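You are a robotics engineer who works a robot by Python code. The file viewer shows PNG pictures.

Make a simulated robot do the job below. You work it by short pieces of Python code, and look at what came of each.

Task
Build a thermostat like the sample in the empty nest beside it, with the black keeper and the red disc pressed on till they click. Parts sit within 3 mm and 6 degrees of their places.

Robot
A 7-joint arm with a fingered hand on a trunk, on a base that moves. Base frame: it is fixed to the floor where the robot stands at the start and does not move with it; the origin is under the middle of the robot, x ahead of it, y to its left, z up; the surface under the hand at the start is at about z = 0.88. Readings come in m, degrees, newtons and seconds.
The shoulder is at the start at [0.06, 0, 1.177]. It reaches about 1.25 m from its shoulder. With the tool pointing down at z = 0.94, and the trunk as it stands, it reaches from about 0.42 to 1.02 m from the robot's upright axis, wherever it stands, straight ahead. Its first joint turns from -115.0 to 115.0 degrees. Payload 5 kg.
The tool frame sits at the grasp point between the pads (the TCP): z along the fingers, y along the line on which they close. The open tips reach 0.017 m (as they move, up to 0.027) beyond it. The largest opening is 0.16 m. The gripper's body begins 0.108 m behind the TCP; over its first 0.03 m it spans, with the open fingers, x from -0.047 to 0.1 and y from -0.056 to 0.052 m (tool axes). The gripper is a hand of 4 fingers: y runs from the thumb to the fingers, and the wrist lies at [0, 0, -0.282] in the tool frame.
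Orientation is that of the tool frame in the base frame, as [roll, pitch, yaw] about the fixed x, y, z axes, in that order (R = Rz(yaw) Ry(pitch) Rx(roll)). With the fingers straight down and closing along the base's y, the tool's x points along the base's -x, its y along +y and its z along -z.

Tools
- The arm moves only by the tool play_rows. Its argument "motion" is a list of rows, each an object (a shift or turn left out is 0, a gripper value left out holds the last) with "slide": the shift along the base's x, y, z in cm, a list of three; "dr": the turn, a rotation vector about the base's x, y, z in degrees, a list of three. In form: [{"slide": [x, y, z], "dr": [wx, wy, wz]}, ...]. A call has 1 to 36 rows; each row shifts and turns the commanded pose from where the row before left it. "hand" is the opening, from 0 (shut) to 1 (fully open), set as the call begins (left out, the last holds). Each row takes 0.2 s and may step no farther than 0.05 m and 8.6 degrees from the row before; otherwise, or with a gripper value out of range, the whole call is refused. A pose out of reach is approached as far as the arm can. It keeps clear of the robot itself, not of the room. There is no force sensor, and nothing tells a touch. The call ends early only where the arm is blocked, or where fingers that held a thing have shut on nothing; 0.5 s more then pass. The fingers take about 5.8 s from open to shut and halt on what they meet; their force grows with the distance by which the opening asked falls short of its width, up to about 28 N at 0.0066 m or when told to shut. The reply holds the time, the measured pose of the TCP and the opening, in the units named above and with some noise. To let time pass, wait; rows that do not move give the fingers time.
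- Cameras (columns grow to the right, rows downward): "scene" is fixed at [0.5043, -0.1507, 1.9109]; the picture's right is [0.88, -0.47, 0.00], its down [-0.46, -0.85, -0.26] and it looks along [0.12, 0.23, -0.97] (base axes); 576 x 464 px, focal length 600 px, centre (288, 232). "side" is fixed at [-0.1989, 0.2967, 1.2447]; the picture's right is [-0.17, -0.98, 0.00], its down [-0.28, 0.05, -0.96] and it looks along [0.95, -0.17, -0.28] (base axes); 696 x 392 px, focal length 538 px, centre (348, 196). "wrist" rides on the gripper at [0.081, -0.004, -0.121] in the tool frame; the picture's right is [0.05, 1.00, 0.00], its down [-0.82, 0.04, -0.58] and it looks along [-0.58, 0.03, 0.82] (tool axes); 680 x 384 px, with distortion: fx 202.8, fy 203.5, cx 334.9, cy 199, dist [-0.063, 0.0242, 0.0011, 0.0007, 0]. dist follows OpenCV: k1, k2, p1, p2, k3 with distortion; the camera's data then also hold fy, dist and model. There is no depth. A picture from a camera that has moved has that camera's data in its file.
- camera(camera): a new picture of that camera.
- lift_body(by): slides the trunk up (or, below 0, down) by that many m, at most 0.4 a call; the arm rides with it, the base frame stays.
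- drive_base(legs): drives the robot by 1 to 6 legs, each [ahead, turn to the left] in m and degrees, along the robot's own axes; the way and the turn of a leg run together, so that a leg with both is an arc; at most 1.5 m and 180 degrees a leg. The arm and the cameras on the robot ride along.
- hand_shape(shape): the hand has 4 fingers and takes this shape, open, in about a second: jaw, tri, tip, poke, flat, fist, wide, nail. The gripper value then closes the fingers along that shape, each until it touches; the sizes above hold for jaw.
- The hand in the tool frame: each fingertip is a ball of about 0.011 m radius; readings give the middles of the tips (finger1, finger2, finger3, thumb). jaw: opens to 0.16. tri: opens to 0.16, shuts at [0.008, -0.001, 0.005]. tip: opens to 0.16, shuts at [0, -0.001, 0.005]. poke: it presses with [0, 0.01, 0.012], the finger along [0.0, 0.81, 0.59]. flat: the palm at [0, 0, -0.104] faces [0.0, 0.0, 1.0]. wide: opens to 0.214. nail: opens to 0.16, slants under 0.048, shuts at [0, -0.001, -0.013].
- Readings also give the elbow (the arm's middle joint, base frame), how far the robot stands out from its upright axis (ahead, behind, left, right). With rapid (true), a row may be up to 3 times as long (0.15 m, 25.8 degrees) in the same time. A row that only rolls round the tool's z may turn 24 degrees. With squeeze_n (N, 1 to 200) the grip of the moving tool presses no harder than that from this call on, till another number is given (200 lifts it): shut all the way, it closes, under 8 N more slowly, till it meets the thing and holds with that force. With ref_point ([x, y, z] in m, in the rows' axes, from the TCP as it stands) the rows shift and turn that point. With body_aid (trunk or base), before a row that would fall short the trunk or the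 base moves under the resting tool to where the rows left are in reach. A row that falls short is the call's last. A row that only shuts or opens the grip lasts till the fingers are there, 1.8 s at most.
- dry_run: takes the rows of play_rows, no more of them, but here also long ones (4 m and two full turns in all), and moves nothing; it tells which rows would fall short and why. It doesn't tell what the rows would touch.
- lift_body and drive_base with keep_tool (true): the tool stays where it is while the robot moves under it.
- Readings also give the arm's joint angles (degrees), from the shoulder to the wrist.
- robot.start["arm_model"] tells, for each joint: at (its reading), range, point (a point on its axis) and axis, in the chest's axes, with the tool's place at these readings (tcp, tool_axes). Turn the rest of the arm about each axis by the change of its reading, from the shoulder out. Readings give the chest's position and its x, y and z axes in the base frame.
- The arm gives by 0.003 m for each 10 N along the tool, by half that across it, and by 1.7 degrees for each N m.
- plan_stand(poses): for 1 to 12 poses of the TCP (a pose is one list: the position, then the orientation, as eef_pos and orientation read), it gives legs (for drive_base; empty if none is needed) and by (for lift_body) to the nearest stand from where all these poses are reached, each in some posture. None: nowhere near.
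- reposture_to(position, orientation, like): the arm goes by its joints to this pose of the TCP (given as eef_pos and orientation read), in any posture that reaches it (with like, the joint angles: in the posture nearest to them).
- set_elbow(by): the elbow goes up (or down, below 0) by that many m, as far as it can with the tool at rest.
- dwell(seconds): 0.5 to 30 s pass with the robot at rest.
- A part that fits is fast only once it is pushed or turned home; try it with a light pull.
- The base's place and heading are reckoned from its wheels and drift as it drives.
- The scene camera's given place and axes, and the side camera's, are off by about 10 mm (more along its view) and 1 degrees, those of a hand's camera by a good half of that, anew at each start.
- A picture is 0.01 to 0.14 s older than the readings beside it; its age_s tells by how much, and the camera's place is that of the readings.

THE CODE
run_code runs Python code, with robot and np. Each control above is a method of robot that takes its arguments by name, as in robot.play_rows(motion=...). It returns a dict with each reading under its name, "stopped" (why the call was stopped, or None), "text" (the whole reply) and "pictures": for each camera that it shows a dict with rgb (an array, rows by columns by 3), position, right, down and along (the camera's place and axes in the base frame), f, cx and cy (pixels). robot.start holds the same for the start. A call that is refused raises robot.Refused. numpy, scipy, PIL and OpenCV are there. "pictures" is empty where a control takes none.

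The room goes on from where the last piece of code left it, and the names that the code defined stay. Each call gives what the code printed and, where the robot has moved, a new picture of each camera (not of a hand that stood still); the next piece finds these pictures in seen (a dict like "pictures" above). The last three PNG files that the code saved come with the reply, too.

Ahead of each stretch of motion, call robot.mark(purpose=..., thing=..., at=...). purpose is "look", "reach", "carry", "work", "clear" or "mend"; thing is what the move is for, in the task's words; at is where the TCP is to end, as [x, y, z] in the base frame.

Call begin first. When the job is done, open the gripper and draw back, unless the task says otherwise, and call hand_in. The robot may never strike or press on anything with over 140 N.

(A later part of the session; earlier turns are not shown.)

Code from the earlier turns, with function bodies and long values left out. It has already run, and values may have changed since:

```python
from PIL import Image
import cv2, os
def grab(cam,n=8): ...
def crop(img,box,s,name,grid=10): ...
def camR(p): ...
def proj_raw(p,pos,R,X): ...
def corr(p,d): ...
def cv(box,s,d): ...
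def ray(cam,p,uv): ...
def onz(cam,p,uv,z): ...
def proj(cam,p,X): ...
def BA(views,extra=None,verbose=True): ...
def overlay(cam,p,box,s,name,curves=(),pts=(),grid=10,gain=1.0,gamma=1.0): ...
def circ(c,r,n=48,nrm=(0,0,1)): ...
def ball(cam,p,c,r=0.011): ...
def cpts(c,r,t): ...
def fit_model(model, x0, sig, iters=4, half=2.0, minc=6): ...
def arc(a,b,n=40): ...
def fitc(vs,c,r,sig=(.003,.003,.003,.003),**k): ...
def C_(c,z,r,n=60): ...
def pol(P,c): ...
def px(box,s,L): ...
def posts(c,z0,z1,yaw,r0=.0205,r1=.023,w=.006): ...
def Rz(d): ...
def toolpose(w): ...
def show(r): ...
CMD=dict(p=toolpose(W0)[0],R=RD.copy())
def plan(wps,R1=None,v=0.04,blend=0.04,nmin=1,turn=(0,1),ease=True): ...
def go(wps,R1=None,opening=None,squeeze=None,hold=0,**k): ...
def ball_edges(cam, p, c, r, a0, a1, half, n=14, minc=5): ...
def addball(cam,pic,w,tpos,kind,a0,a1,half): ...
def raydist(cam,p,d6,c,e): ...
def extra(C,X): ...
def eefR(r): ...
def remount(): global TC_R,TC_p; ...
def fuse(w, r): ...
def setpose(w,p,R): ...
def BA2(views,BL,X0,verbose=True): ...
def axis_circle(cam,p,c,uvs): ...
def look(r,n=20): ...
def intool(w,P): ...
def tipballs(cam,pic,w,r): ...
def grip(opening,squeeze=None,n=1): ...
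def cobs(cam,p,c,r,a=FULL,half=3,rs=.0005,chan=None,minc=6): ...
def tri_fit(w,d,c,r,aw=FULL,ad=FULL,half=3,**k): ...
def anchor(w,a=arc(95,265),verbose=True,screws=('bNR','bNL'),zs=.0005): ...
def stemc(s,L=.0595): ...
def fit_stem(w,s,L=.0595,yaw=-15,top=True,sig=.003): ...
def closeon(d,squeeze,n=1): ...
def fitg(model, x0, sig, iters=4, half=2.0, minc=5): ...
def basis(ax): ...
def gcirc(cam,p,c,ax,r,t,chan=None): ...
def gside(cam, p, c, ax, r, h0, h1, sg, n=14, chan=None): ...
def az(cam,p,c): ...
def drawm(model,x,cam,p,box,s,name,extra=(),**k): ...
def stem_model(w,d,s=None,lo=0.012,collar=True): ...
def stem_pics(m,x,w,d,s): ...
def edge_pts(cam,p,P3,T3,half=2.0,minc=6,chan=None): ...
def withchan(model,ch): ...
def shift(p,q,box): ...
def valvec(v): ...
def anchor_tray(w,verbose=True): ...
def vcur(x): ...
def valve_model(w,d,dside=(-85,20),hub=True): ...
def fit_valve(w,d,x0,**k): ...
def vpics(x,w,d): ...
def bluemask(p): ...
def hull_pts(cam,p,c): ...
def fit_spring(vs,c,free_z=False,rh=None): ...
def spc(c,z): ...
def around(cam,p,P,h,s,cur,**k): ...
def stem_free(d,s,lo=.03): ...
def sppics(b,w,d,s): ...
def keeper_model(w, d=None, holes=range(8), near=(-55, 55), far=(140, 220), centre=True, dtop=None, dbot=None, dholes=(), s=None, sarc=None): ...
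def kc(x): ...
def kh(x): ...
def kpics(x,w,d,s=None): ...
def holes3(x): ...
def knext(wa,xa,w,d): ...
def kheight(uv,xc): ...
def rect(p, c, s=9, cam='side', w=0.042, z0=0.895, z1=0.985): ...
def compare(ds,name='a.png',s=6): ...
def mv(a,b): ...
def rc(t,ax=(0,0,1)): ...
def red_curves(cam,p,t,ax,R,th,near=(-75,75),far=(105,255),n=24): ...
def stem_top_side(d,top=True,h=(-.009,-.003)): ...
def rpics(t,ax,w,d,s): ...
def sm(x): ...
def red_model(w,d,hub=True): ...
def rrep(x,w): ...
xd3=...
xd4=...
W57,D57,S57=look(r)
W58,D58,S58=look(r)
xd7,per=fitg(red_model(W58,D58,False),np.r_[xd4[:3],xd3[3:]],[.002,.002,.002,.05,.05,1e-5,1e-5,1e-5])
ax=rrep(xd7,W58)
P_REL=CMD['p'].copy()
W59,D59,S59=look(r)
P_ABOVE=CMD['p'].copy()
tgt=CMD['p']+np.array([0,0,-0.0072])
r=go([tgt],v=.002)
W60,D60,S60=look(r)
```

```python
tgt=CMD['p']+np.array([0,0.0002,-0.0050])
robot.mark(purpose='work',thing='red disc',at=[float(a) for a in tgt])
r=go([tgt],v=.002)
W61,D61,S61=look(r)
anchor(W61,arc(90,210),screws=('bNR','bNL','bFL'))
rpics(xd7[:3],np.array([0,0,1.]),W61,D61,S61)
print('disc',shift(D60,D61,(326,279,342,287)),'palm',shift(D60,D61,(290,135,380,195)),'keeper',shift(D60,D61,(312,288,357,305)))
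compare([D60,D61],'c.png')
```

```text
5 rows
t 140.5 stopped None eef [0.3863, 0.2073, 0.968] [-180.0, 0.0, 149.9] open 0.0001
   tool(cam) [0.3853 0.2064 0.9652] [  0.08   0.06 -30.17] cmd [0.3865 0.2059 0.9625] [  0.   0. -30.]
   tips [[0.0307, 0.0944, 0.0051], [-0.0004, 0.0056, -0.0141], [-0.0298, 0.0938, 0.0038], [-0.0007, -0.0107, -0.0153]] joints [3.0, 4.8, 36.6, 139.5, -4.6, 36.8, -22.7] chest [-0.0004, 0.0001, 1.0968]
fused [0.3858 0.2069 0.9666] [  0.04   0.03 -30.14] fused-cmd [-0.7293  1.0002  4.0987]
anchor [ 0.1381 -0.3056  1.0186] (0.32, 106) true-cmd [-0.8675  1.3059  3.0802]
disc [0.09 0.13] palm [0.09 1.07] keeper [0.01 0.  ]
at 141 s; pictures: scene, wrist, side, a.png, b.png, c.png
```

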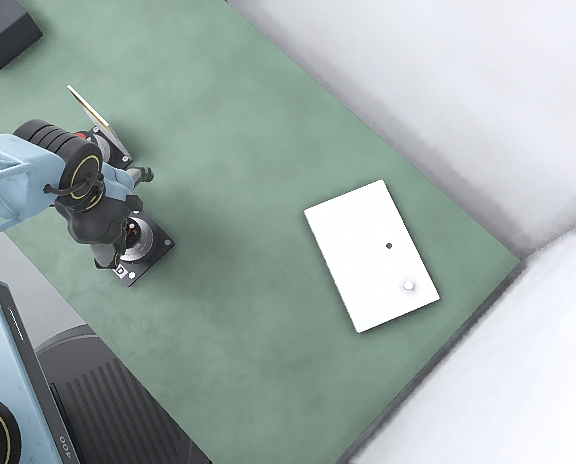

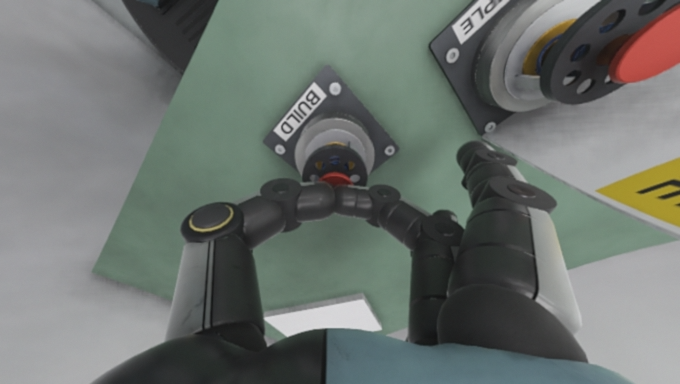

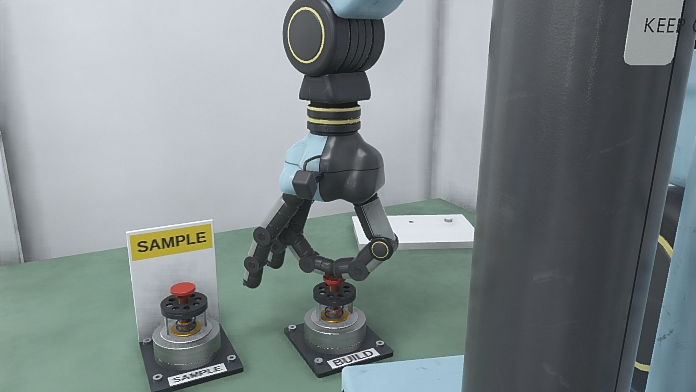

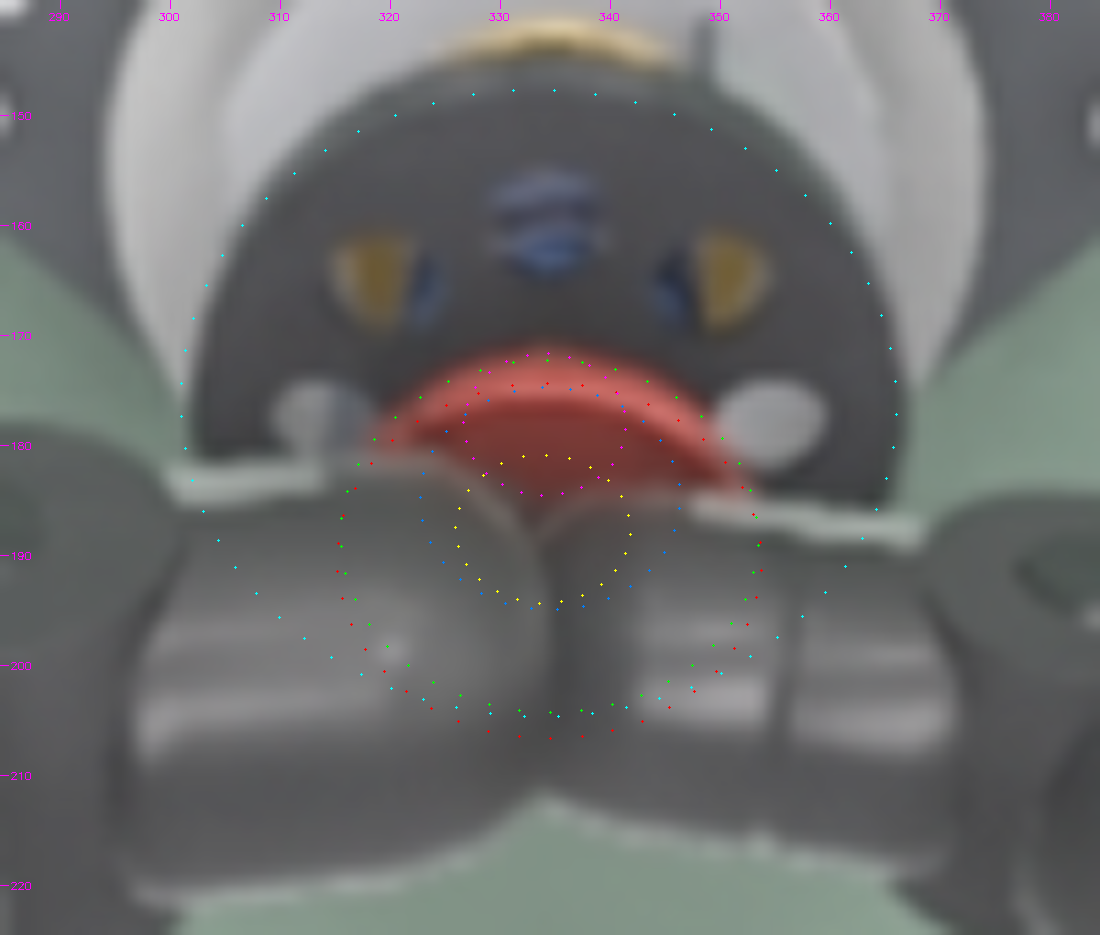

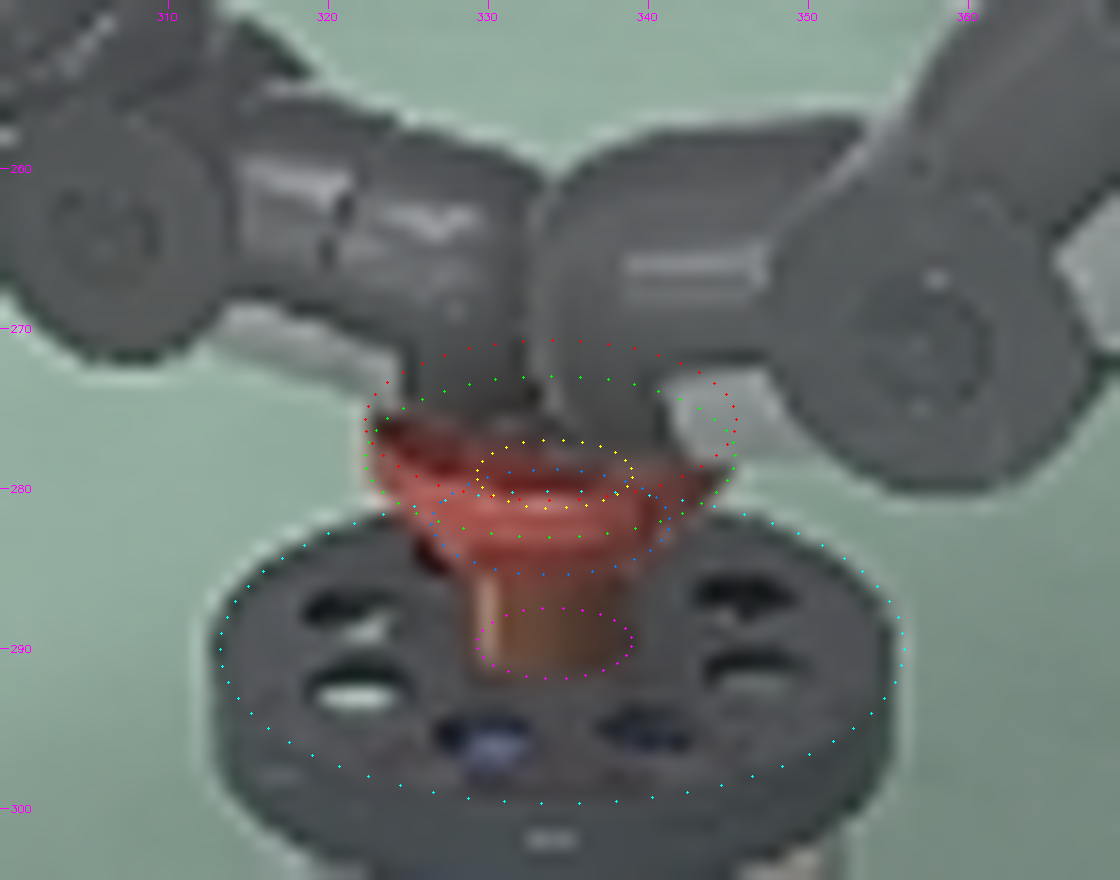

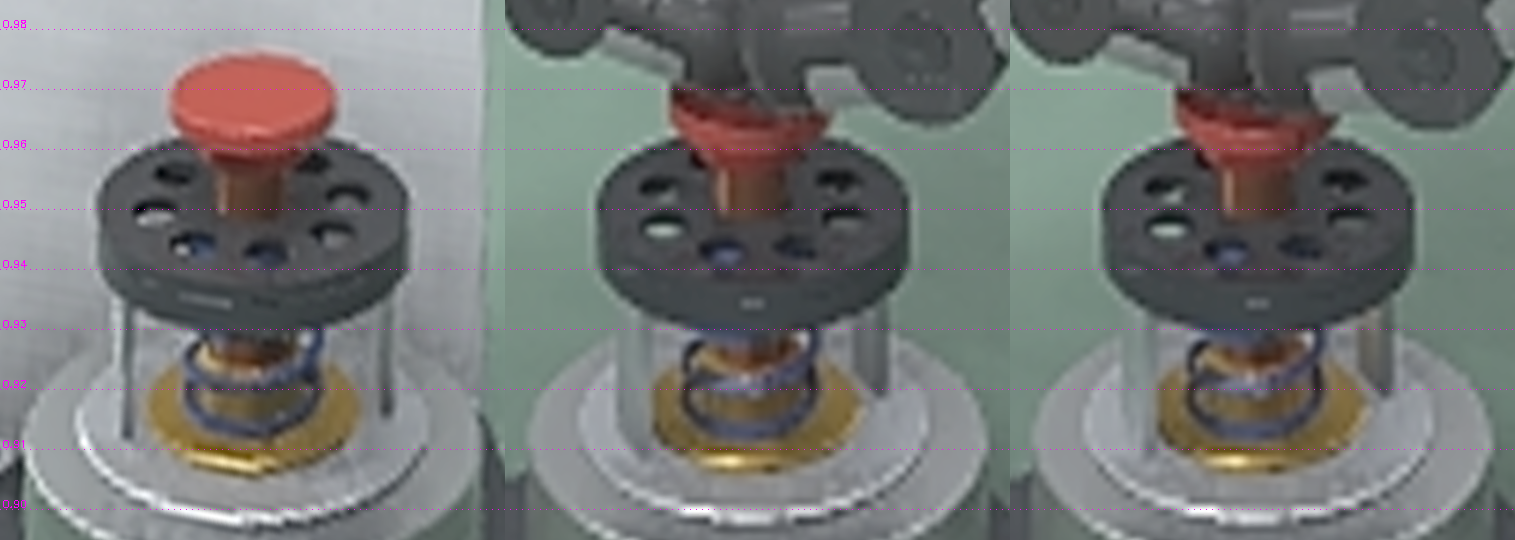

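```python
P_PULL=np.array([P_REL[0]-.0002,P_REL[1]-.0004,0.9578])
robot.mark(purpose='reach',thing='red disc',at=[float(a) for a in P_PULL])
r=go([P_ABOVE+np.array([0,0.0004,-.0005])],v=.006)
r=grip(0.035,5)
W62,D62,S62=look(r)
anchor(W62,arc(90,210),screws=('bNR','bNL','bFL'))
xd8,per=fitg(red_model(W62,D62,False),np.r_[xd7[:3],xd3[3:]],[.002,.002,.002,.05,.05,1e-5,1e-5,1e-5]); ax=rrep(xd8,W62); rpics(xd8[:3],ax,W62,D62,S62)
print('disc',shift(D58,D62,(322,272,346,287)),'keeper',shift(D58,D62,(312,288,357,305)))
compare([D58,D62],'c.png')
```

```text
3 rows
t 141.4 stopped None eef [0.3858, 0.207, 0.9737] [-180.0, -0.1, 149.9] open 0.0001
   tool(cam) [0.3861 0.2086 0.9727] [ -0.01   0.08 -30.09] cmd [0.3865 0.2061 0.9742] [  0.   0. -30.]
   tips [[0.0307, 0.0944, 0.0051], [0.0002, 0.0041, -0.0127], [-0.0298, 0.0938, 0.0038], [0.0002, -0.0106, -0.0151]] joints [3.3, 3.7, 36.7, 139.1, -3.4, 38.0, -23.9] chest [0.0001, 0.0002, 1.0966]
t 142.7 stopped None eef [0.3858, 0.207, 0.9735] [-180.0, -0.1, 149.9] open 0.0358
   tool(cam) [0.3861 0.2086 0.9726] [ -0.01   0.09 -30.13] cmd [0.3865 0.2061 0.9742] [  0.   0. -30.]
   tips [[0.03, 0.1249, -0.0146], [0.0002, 0.0289, -0.0108], [-0.0298, 0.1242, -0.015], [-0.0007, -0.0314, -0.0144]] joints [3.3, 3.8, 36.6, 139.1, -3.5, 38.0, -23.8] chest [-0.0, 0.0002, 1.0967]
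fused [0.3859 0.2078 0.973 ] [  0.01   0.09 -30.11] fused-cmd [-0.5721  1.7396 -1.1581]
anchor [ 0.2163  0.0631 -0.0303] (0.29, 111) true-cmd [-0.7884  1.6765 -1.1277]
[ 0.3853  0.2069  0.9684 -0.0984  0.022   0.0137  0.0089  0.008 ] 
 tilt [-5.6406  1.2582] tool [-0.0125 -0.9541  4.6412] mouth off [ 1.4987  0.0675 -5.7114] above home -1.303205690838194
disc [-0.1   0.74] keeper [-0.01  0.05]
at 143 s; pictures: scene, wrist, side, a.png, b.png, c.png
```

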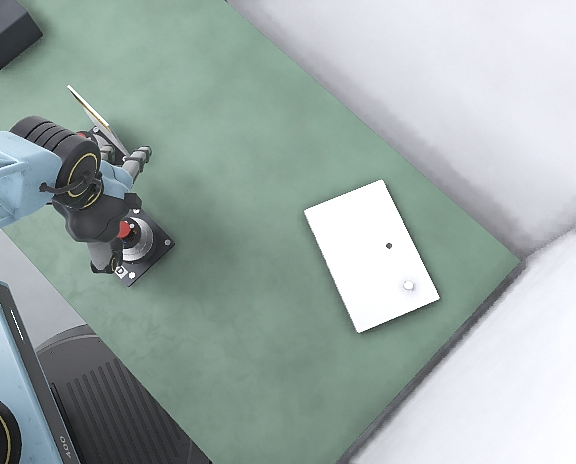

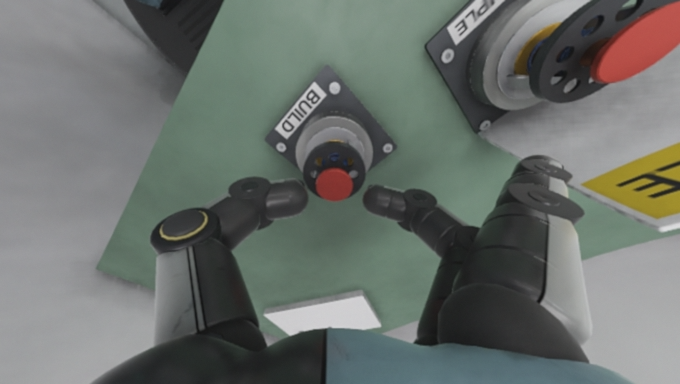

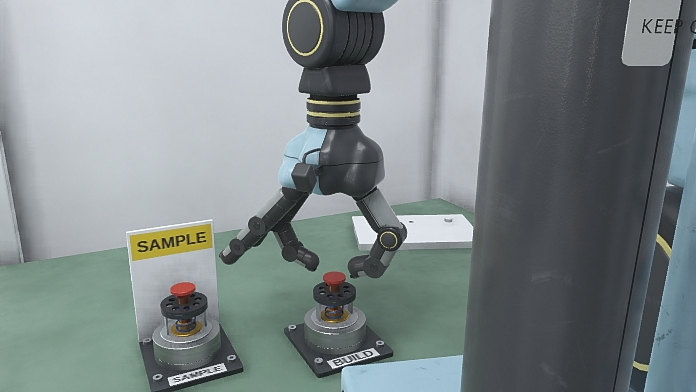

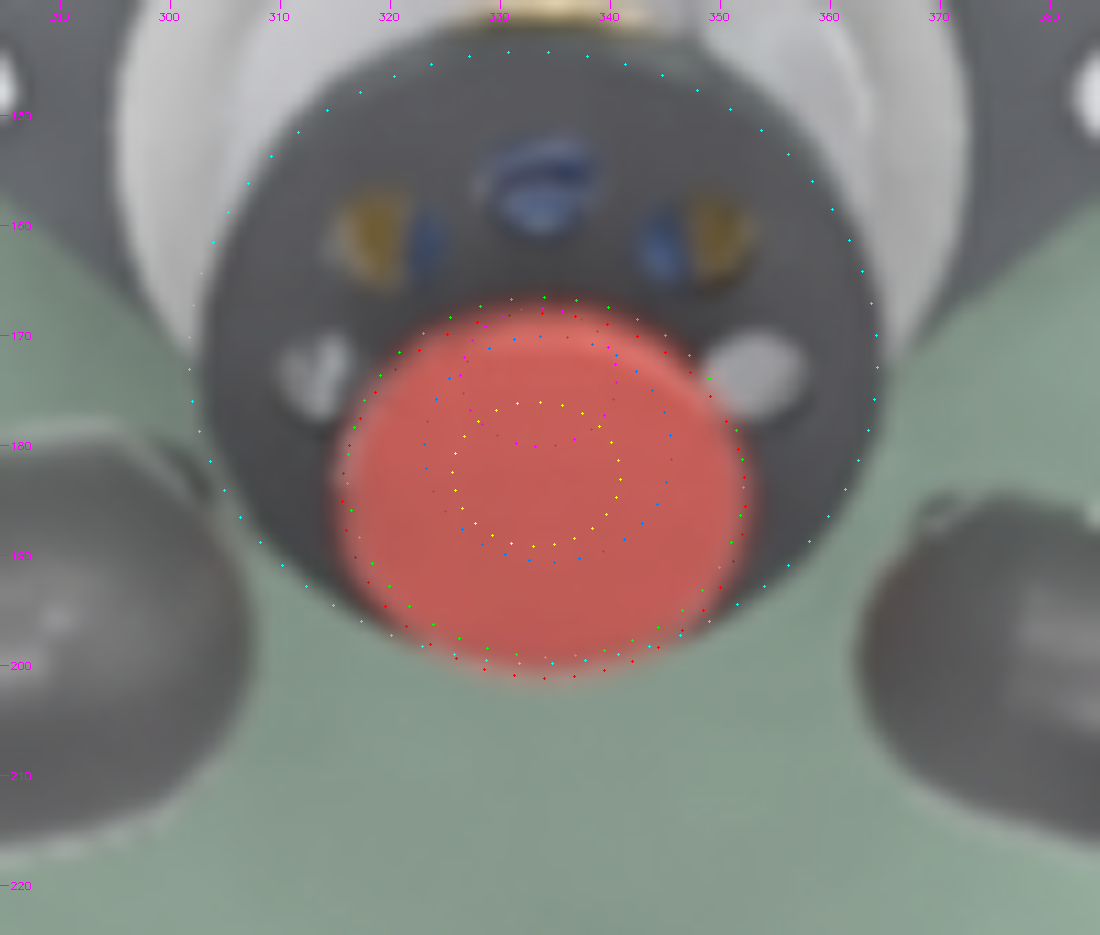

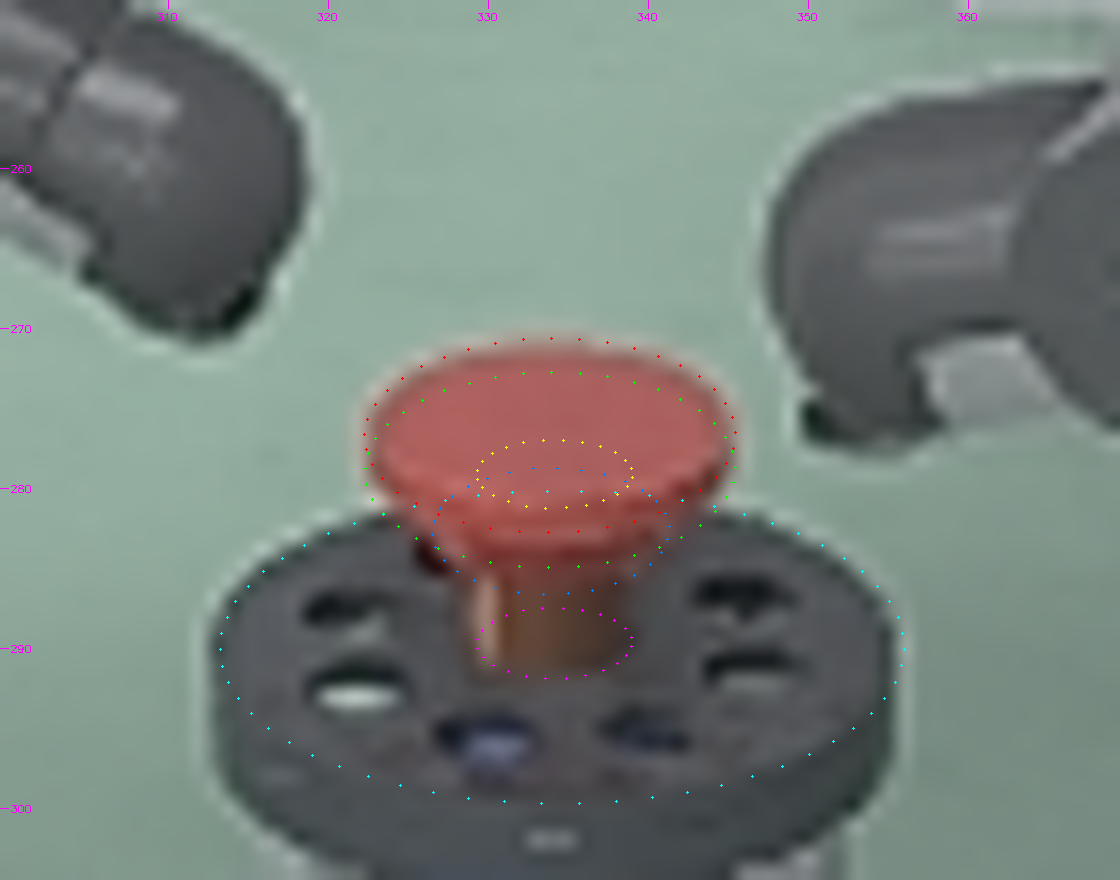

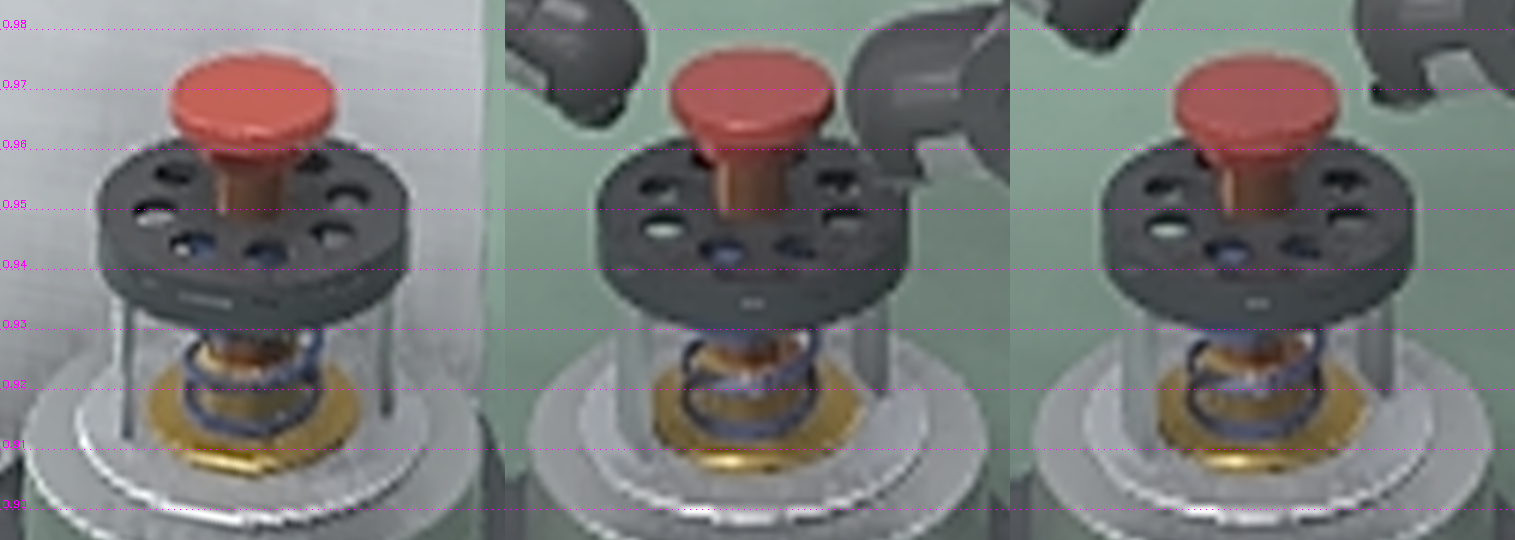

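```python
P_PULL=np.array([0.3870,0.2062,0.9570])
robot.mark(purpose='reach',thing='red disc',at=[float(a) for a in P_PULL])
r=go([P_PULL],v=.008)
r=grip(0.0,4)
W63,D63,S63=look(r)
anchor(W63,arc(90,210),screws=('bNR','bNL','bFL'))
xd9,per=fitg(red_model(W63,D63,False),np.r_[xd8[:3],xd3[3:]],[.002,.002,.002,.05,.05,1e-5,1e-5,1e-5]); ax=rrep(xd9,W63); rpics(xd9[:3],ax,W63,D63,S63)
print('disc',shift(D62,D63,(326,272,341,287)),'keeper',shift(D62,D63,(312,290,357,305)))
compare([D62,D63],'c.png')
```

```text
4 rows
t 143.8 stopped None eef [0.3859, 0.2072, 0.9562] [-179.9, -0.2, 149.8] open 0.0354
   tool(cam) [0.3858 0.2086 0.9547] [  0.     0.07 -30.15] cmd [0.387  0.2062 0.957 ] [  0.   0. -30.]
   tips [[0.03, 0.1249, -0.0146], [-0.0002, 0.0277, -0.011], [-0.0298, 0.1242, -0.015], [-0.0002, -0.0298, -0.0135]] joints [2.4, 6.1, 36.3, 139.9, -6.0, 35.4, -21.1] chest [0.0001, 0.0002, 1.0967]
t 145.1 stopped None eef [0.3855, 0.2067, 0.9564] [-179.9, -0.1, 149.9] open 0.0233
   tool(cam) [0.3868 0.2087 0.9563] [  0.01   0.16 -30.14] cmd [0.387  0.2062 0.957 ] [  0.   0. -30.]
   tips [[0.03, 0.1157, -0.0076], [0.0001, 0.0208, -0.0121], [-0.0303, 0.116, -0.0089], [-0.0005, -0.026, -0.0135]] joints [2.4, 6.0, 36.3, 139.9, -6.0, 35.4, -21.3] chest [-0.0, 0.0002, 1.0966]
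fused [0.3862 0.2077 0.9563] [ -0.03   0.14 -30.12] fused-cmd [-0.8349  1.4954 -0.6629]
anchor [ 0.8055 -0.0126  0.5106] (0.29, 108) true-cmd [-1.6404  1.508  -1.1735]
[ 0.3853  0.2062  0.9684 -0.0813  0.0316  0.0137  0.0089  0.008 ] 
 tilt [-4.657   1.8092] tool [ -0.6446  -1.3539 -12.6088] mouth off [ 1.3691 -0.7265 -5.7185] above home -1.2991810405692528
disc [ 0.54 -0.14] keeper [ 0.08 -0.13]
at 145 s; pictures: scene, wrist, side, a.png, b.png, c.png
```

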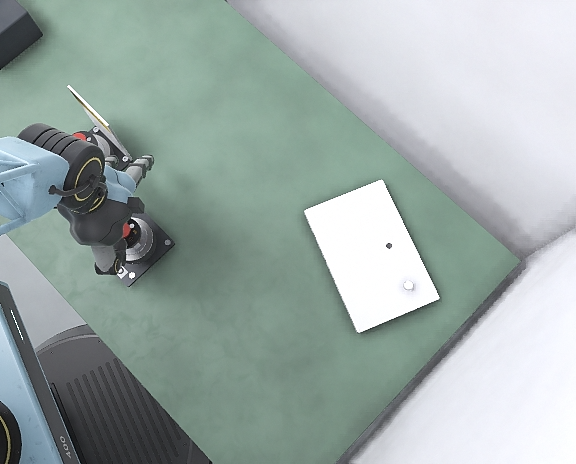

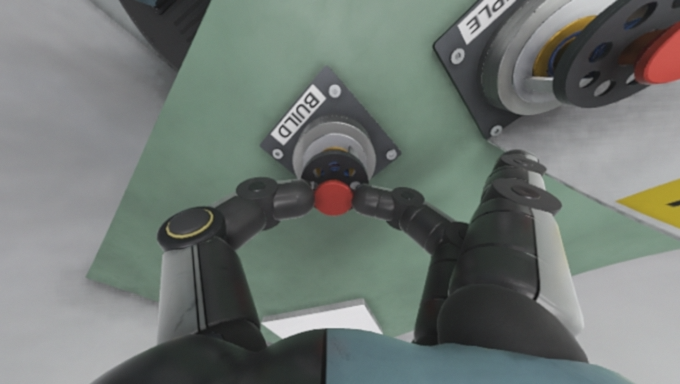

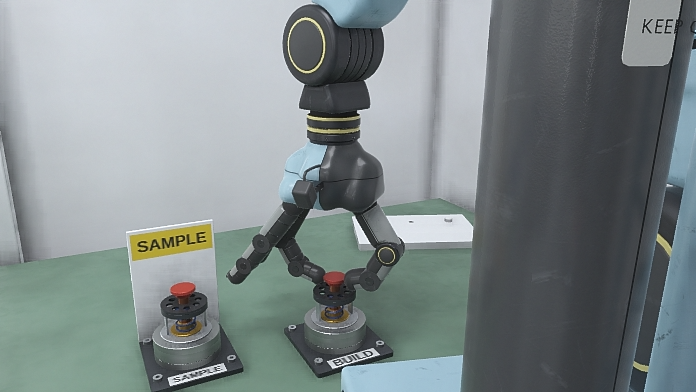

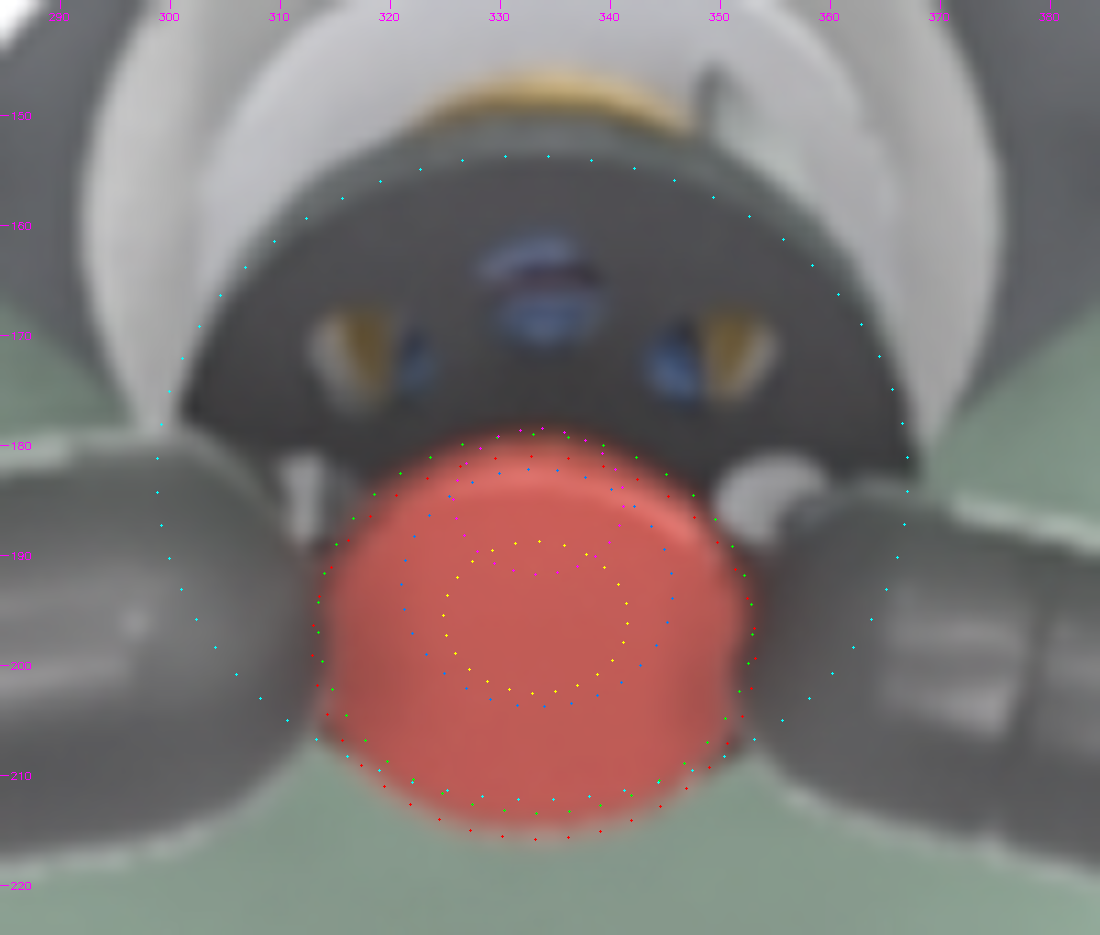

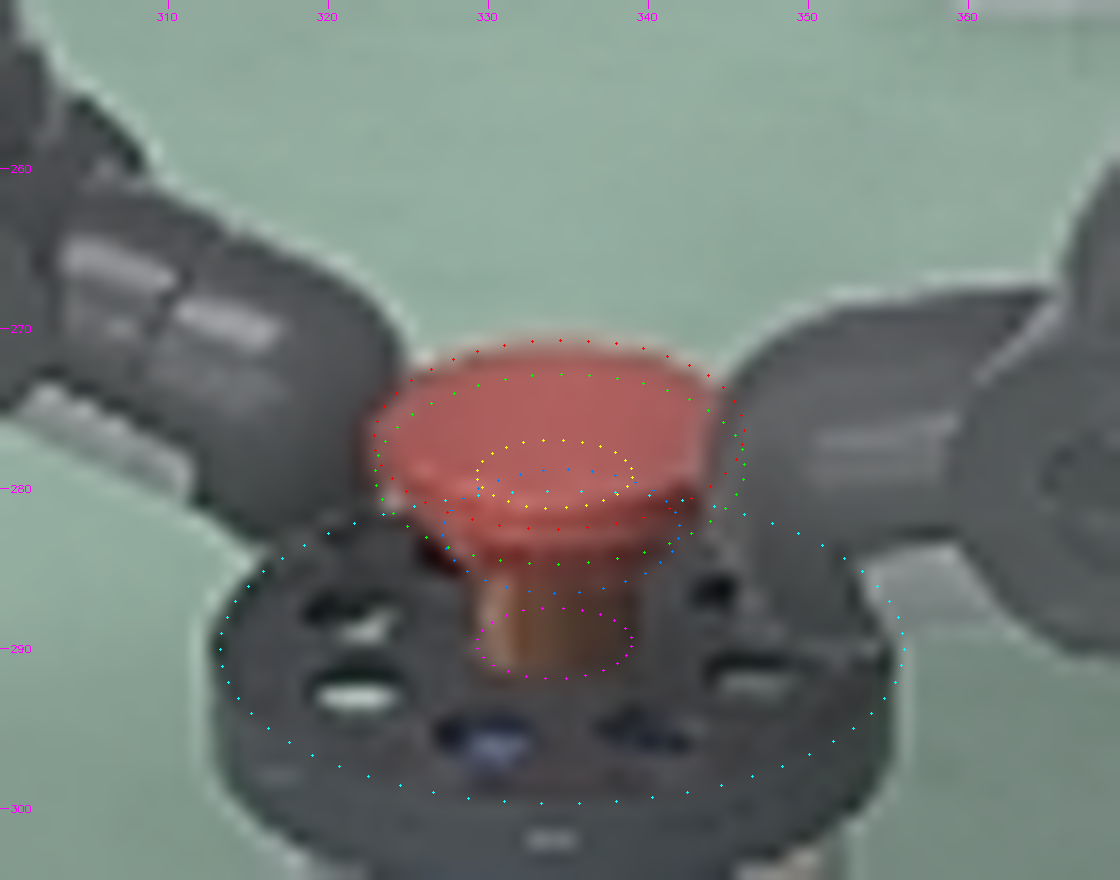

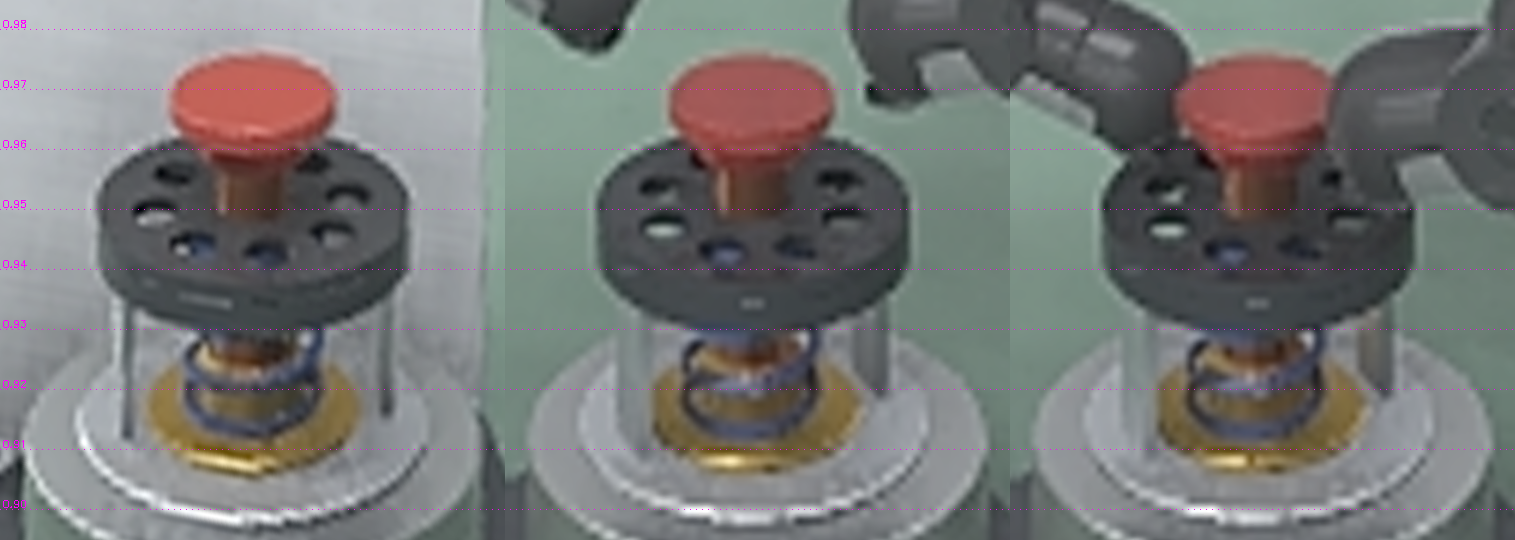

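```python
tgt=CMD['p']+np.array([0,0,0.0022])
robot.mark(purpose='work',thing='red disc',at=[float(a) for a in tgt])
r=go([tgt],v=.0012)
W64,D64,S64=look(r)
anchor(W64,arc(90,210),screws=('bNR','bNL','bFL'))
xd10,per=fitg(red_model(W64,D64,False),np.r_[xd9[:3],xd3[3:]],[.002,.002,.002,.05,.05,1e-5,1e-5,1e-5]); ax=rrep(xd10,W64); rpics(xd10[:3],ax,W64,D64,S64)
print('disc',shift(D63,D64,(326,272,341,287)),'keeper',shift(D63,D64,(312,292,345,305)),'palm',shift(D63,D64,(290,145,380,200)),'valve',shift(D63,D64,(320,314,349,323)),'mid',shift(D63,D64,(326,305,343,314)),'housing',shift(D63,D64,(306,322,362,334)),'fing',shift(D63,D64,(300,260,318,276)))
compare([D63,D64],'c.png')
```

```text
3 rows
t 146.1 stopped None eef [0.386, 0.2077, 0.9576] [-179.9, -0.1, 149.9] open 0.0226
   tool(cam) [0.3855 0.2075 0.9575] [  0.02   0.16 -30.05] cmd [0.387  0.2062 0.9592] [  0.   0. -30.]
   tips [[0.0296, 0.1121, -0.005], [-0.0001, 0.0209, -0.0114], [-0.0306, 0.1062, -0.0009], [-0.0005, -0.026, -0.0135]] joints [2.5, 5.8, 36.3, 139.9, -5.7, 35.6, -21.6] chest [0.0001, 0.0003, 1.0966]
fused [0.3858 0.2076 0.9575] [ -0.03   0.14 -30.08] fused-cmd [-1.2489  1.4114 -1.6617]
anchor [0.4403 0.3002 0.5949] (0.24, 107) true-cmd [-1.6892  1.1112 -2.2566]
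[ 0.3849  0.206   0.9693 -0.085   0.0357  0.0137  0.0089  0.008 ] 
 tilt [-4.8678  2.0441] tool [ -0.2564  -1.3311 -12.3843] mouth off [ 1.0275 -0.9461 -4.8216] above home -0.40608897573801706
disc [ 0.12 -0.55] keeper [0.29 0.02] palm [ 0.24 -1.29] valve [0.38 0.03] mid [ 0.33 -0.34] housing [0.17 0.1 ] fing [ 0.27 -0.82]
at 146 s; pictures: scene, wrist, side, a.png, b.png, c.png
```

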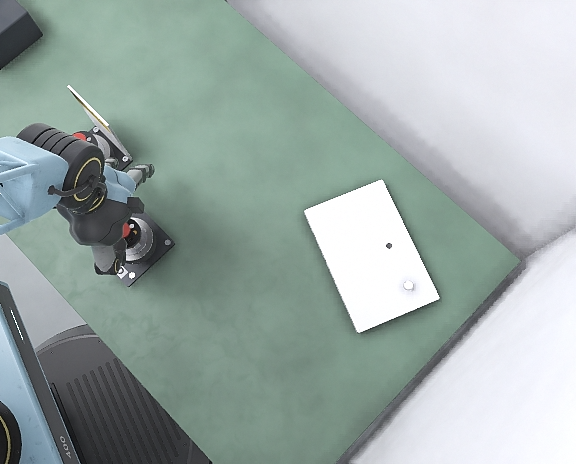

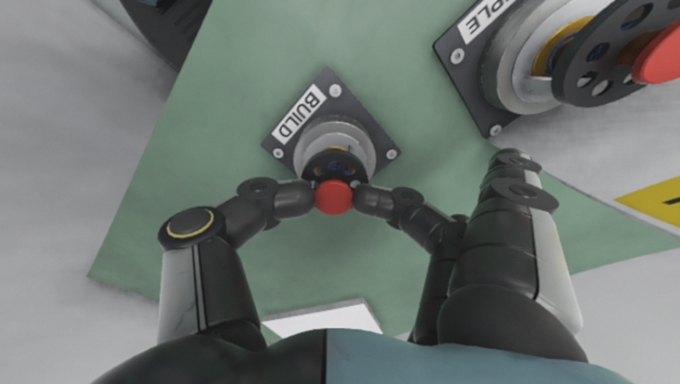

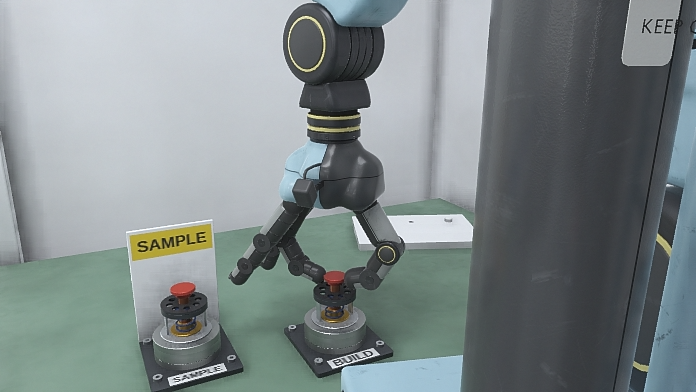

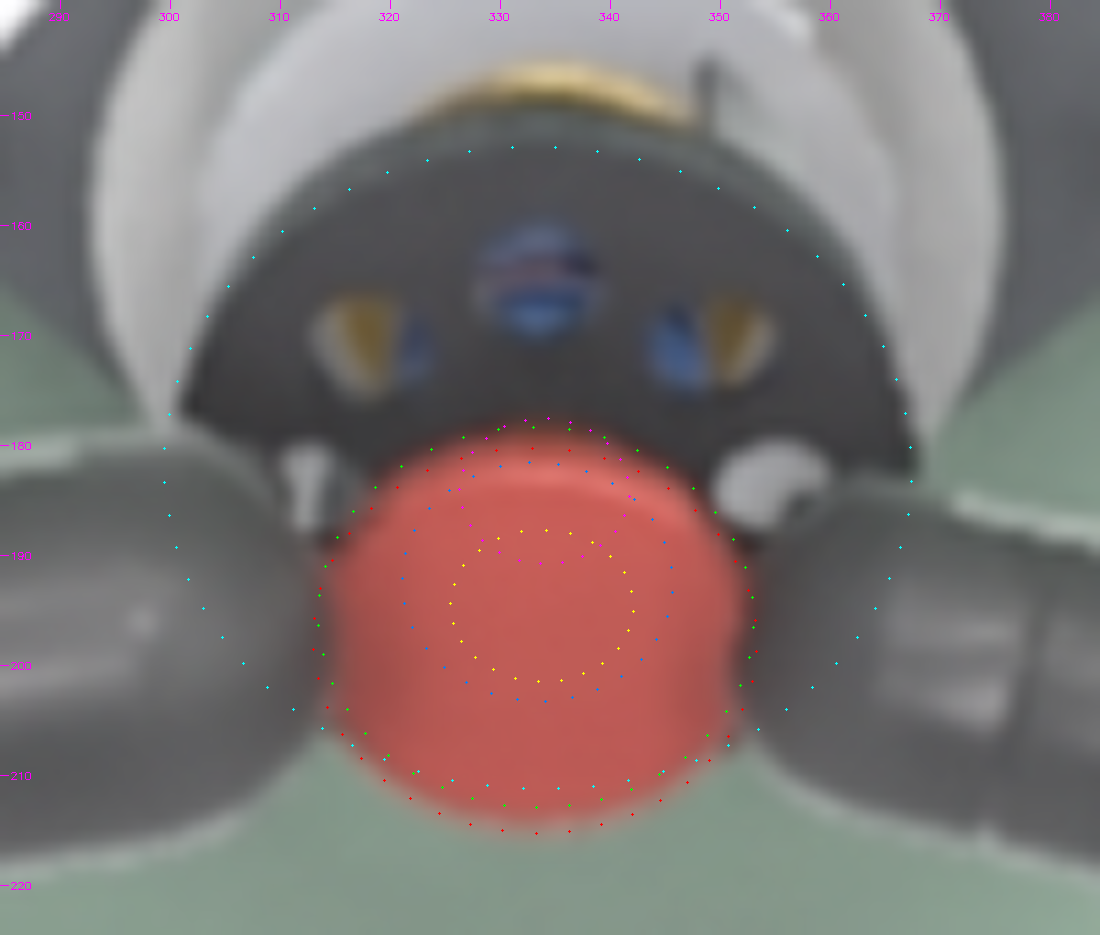

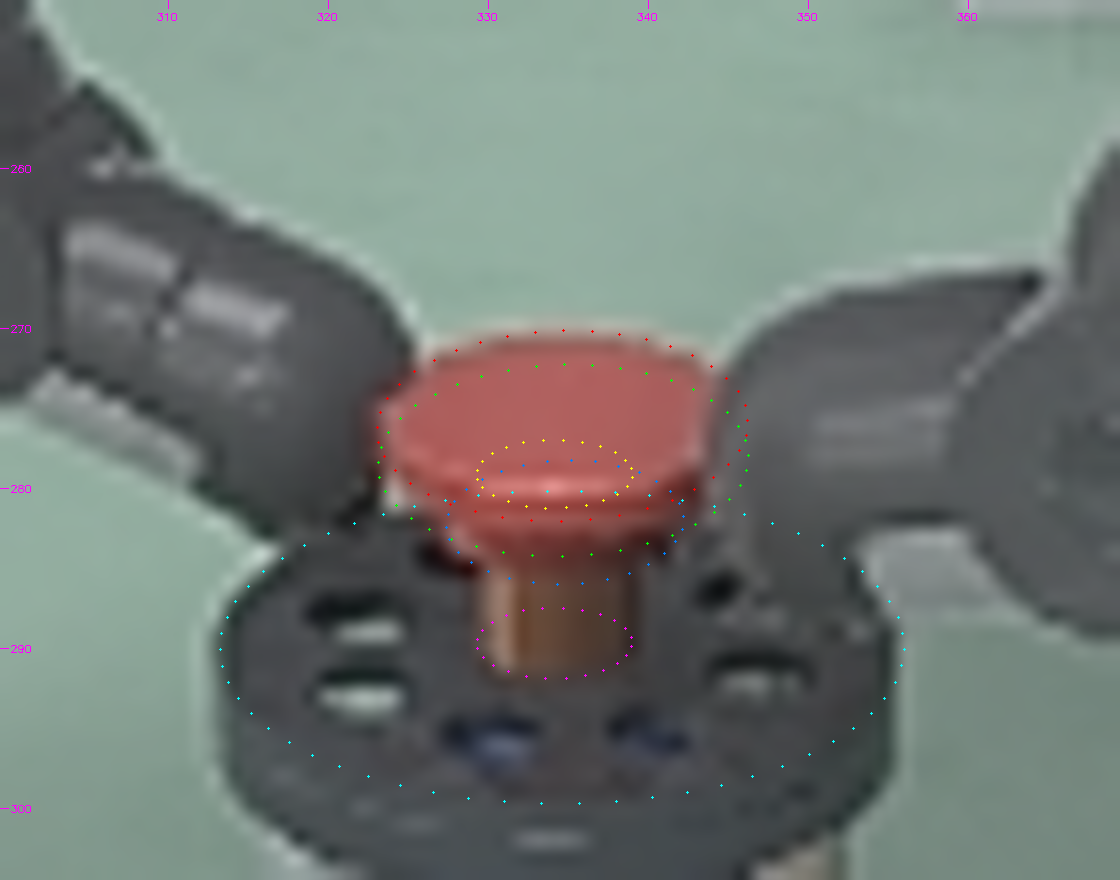

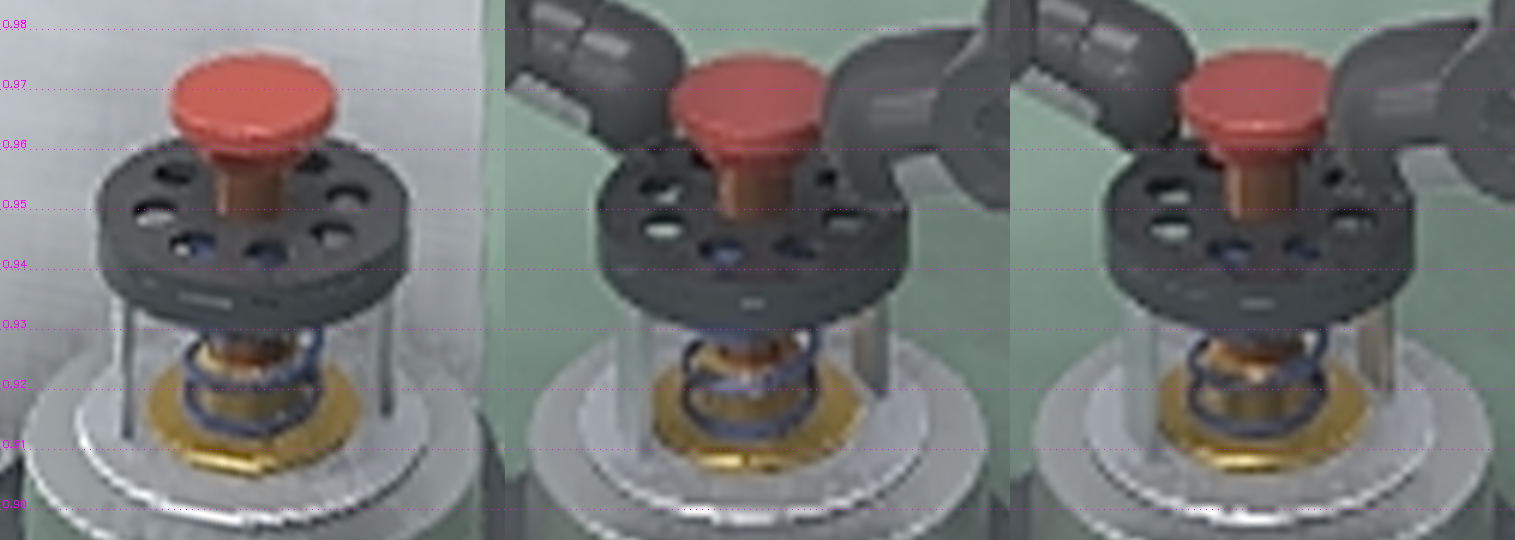

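```python
def strip(ds,box,s,name):
    x0,y0,x1,y1=box
    ims=[]
    for d in ds:
        a=np.clip(d['rgb'][y0:y1,x0:x1].astype(float)*1.15,0,255).astype(np.uint8)
        a=cv2.resize(a,None,fx=s,fy=s,interpolation=cv2.INTER_CUBIC)
        for y in range(y0,y1):
            if y%5==0: a[int((y-y0+.5)*s),::5]=(255,0,255)
        ims.append(a)
    Image.fromarray(np.hstack(ims)).save(name)
strip([D62,D63,D64],(316,298,353,330),14,'a.png')
for nm,b in dict(valvefront=(327,319,341,325),springlow=(327,314,341,319),hubtop=(328,305,340,311),flangefront=(322,325,346,331),nestrim=(315,333,355,345),label=(325,348,378,368)).items():
    print(nm,shift(D62,D63,b),shift(D63,D64,b),shift(D62,D64,b))
for d in (D62,D63,D64):
    a=d['rgb'].astype(float); print(((a[304:326,331:338,0]-a[304:326,331:338,2]).mean(1)).round(0))
```

```text
valvefront [-0.29  0.  ] [0.8  0.05] [0.6 0. ]
springlow [ 0.05 -0.  ] [ 0.34 -0.27] [ 0.26 -0.28]
hubtop [ 0.38 -0.07] [ 0.43 -0.35] [ 0.67 -0.45]
flangefront [0.01 0.03] [0.34 0.19] [0.38 0.22]
nestrim [-0.05  0.01] [-0.11 -0.01] [0.01 0.02]
label [ 0. -0.] [-0. -0.] [ 0. -0.]
[-10. -14. -14.   1.  24.  39.  33.   2. -18.   1.  30.  36.  13. -17. -13.  27.  64.  74.  51.  16.  -2.  -5.]
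[-10. -13. -12.   2.  24.  38.  32.   3. -17.   2.  31.  36.  14. -17. -13.  26.  61.  71.  49.  16.  -1.  -4.]
[ -9. -10.  -4.  10.  28.  41.  39.  19.   5.  15.  30.  27.   7. -10.   4.  43.  72.  74.  45.  13.  -0.  -2.]
at 146 s; pictures: a.png
```

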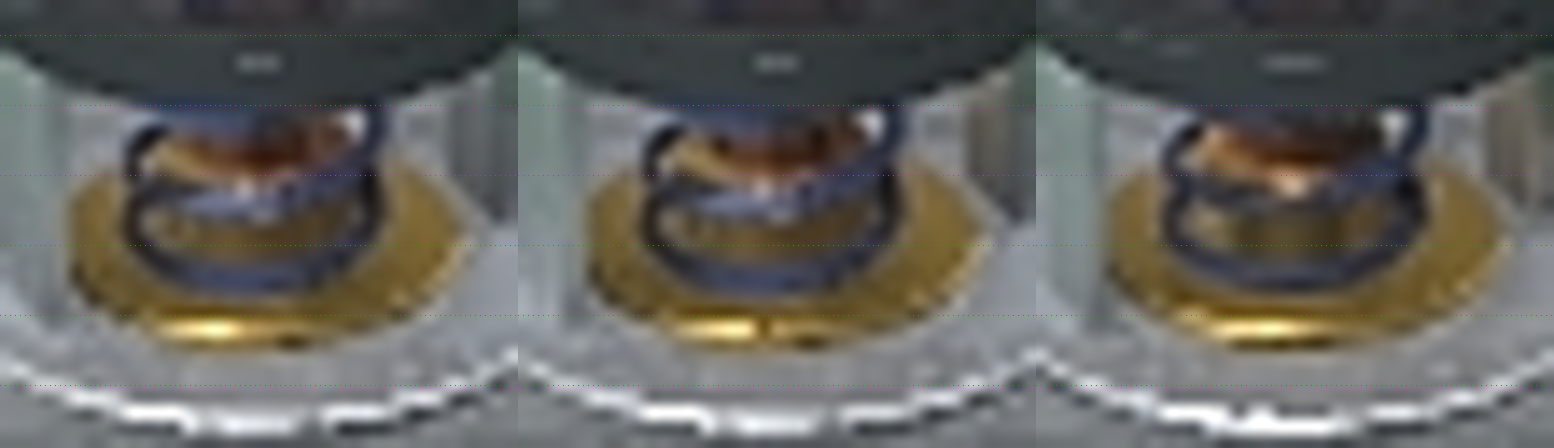

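```python
tgt=CMD['p']+np.array([0.0002,0.0002,0.0013])
robot.mark(purpose='work',thing='red disc',at=[float(a) for a in tgt])
r=go([tgt],v=.0012)
W65,D65,S65=look(r)
anchor(W65,arc(90,210),screws=('bNR','bNL','bFL'))
xd11,per=fitg(red_model(W65,D65,False),np.r_[xd10[:3],xd3[3:]],[.002,.002,.002,.05,.05,1e-5,1e-5,1e-5]); ax=rrep(xd11,W65); rpics(xd11[:3],ax,W65,D65,S65)
BX=dict(palm=(290,145,380,200),fing=(300,260,318,276),disc=(326,272,341,287),keeper=(312,292,345,305),valvefront=(327,319,341,325),springlow=(327,314,341,319),hubtop=(328,305,340,311),flangefront=(322,325,346,331),nestrim=(315,333,355,345))
for nm,b in BX.items():
    print(nm,shift(D64,D65,b),shift(D63,D65,b))
strip([D63,D64,D65],(316,298,353,330),14,'a.png')
compare([D64,D65],'c.png')
```

```text
2 rows
t 146.8 stopped None eef [0.385, 0.2061, 0.9594] [-179.9, -0.1, 149.9] open 0.0223
   tool(cam) [0.3856 0.2088 0.9584] [  0.1    0.04 -30.18] cmd [0.3872 0.2064 0.9605] [  0.   0. -30.]
   tips [[0.0298, 0.1082, -0.0027], [-0.0001, 0.0209, -0.0114], [-0.0306, 0.1062, -0.0009], [-0.0005, -0.026, -0.0135]] joints [2.5, 5.7, 36.4, 139.8, -5.6, 35.8, -21.7] chest [-0.0, 0.0003, 1.0966]
fused [0.3853 0.2074 0.9589] [  0.01   0.08 -30.14] fused-cmd [-1.9036  1.0266 -1.5945]
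anchor [ 0.0176 -0.2342  0.8449] (0.23, 112) true-cmd [-1.9212  1.2608 -2.4394]
[ 0.385   0.2062  0.9697 -0.0943  0.0334  0.0137  0.0089  0.008 ] 
 tilt [-5.4058  1.9159] tool [ -0.4375  -1.3838 -11.6507] mouth off [ 1.1909 -0.7168 -4.4325] above home -0.023614297091079095
palm [-0.32 -0.89] [-0.08 -2.18]
fing [-0.25 -0.59] [ 0.   -1.41]
disc [-0.24 -0.29] [-0.22 -0.8 ]
keeper [0.02 0.03] [0.29 0.05]
valvefront [0.69 0.05] [0.88 0.1 ]
springlow [ 0.2  -0.23] [ 0.1 -0.5]
hubtop [-0.53 -0.07] [-0.54 -0.43]
flangefront [0.   0.02] [0.34 0.21]
nestrim [ 0.09 -0.  ] [-0.12 -0.02]
at 147 s; pictures: scene, wrist, side, b.png, a.png, c.png
```

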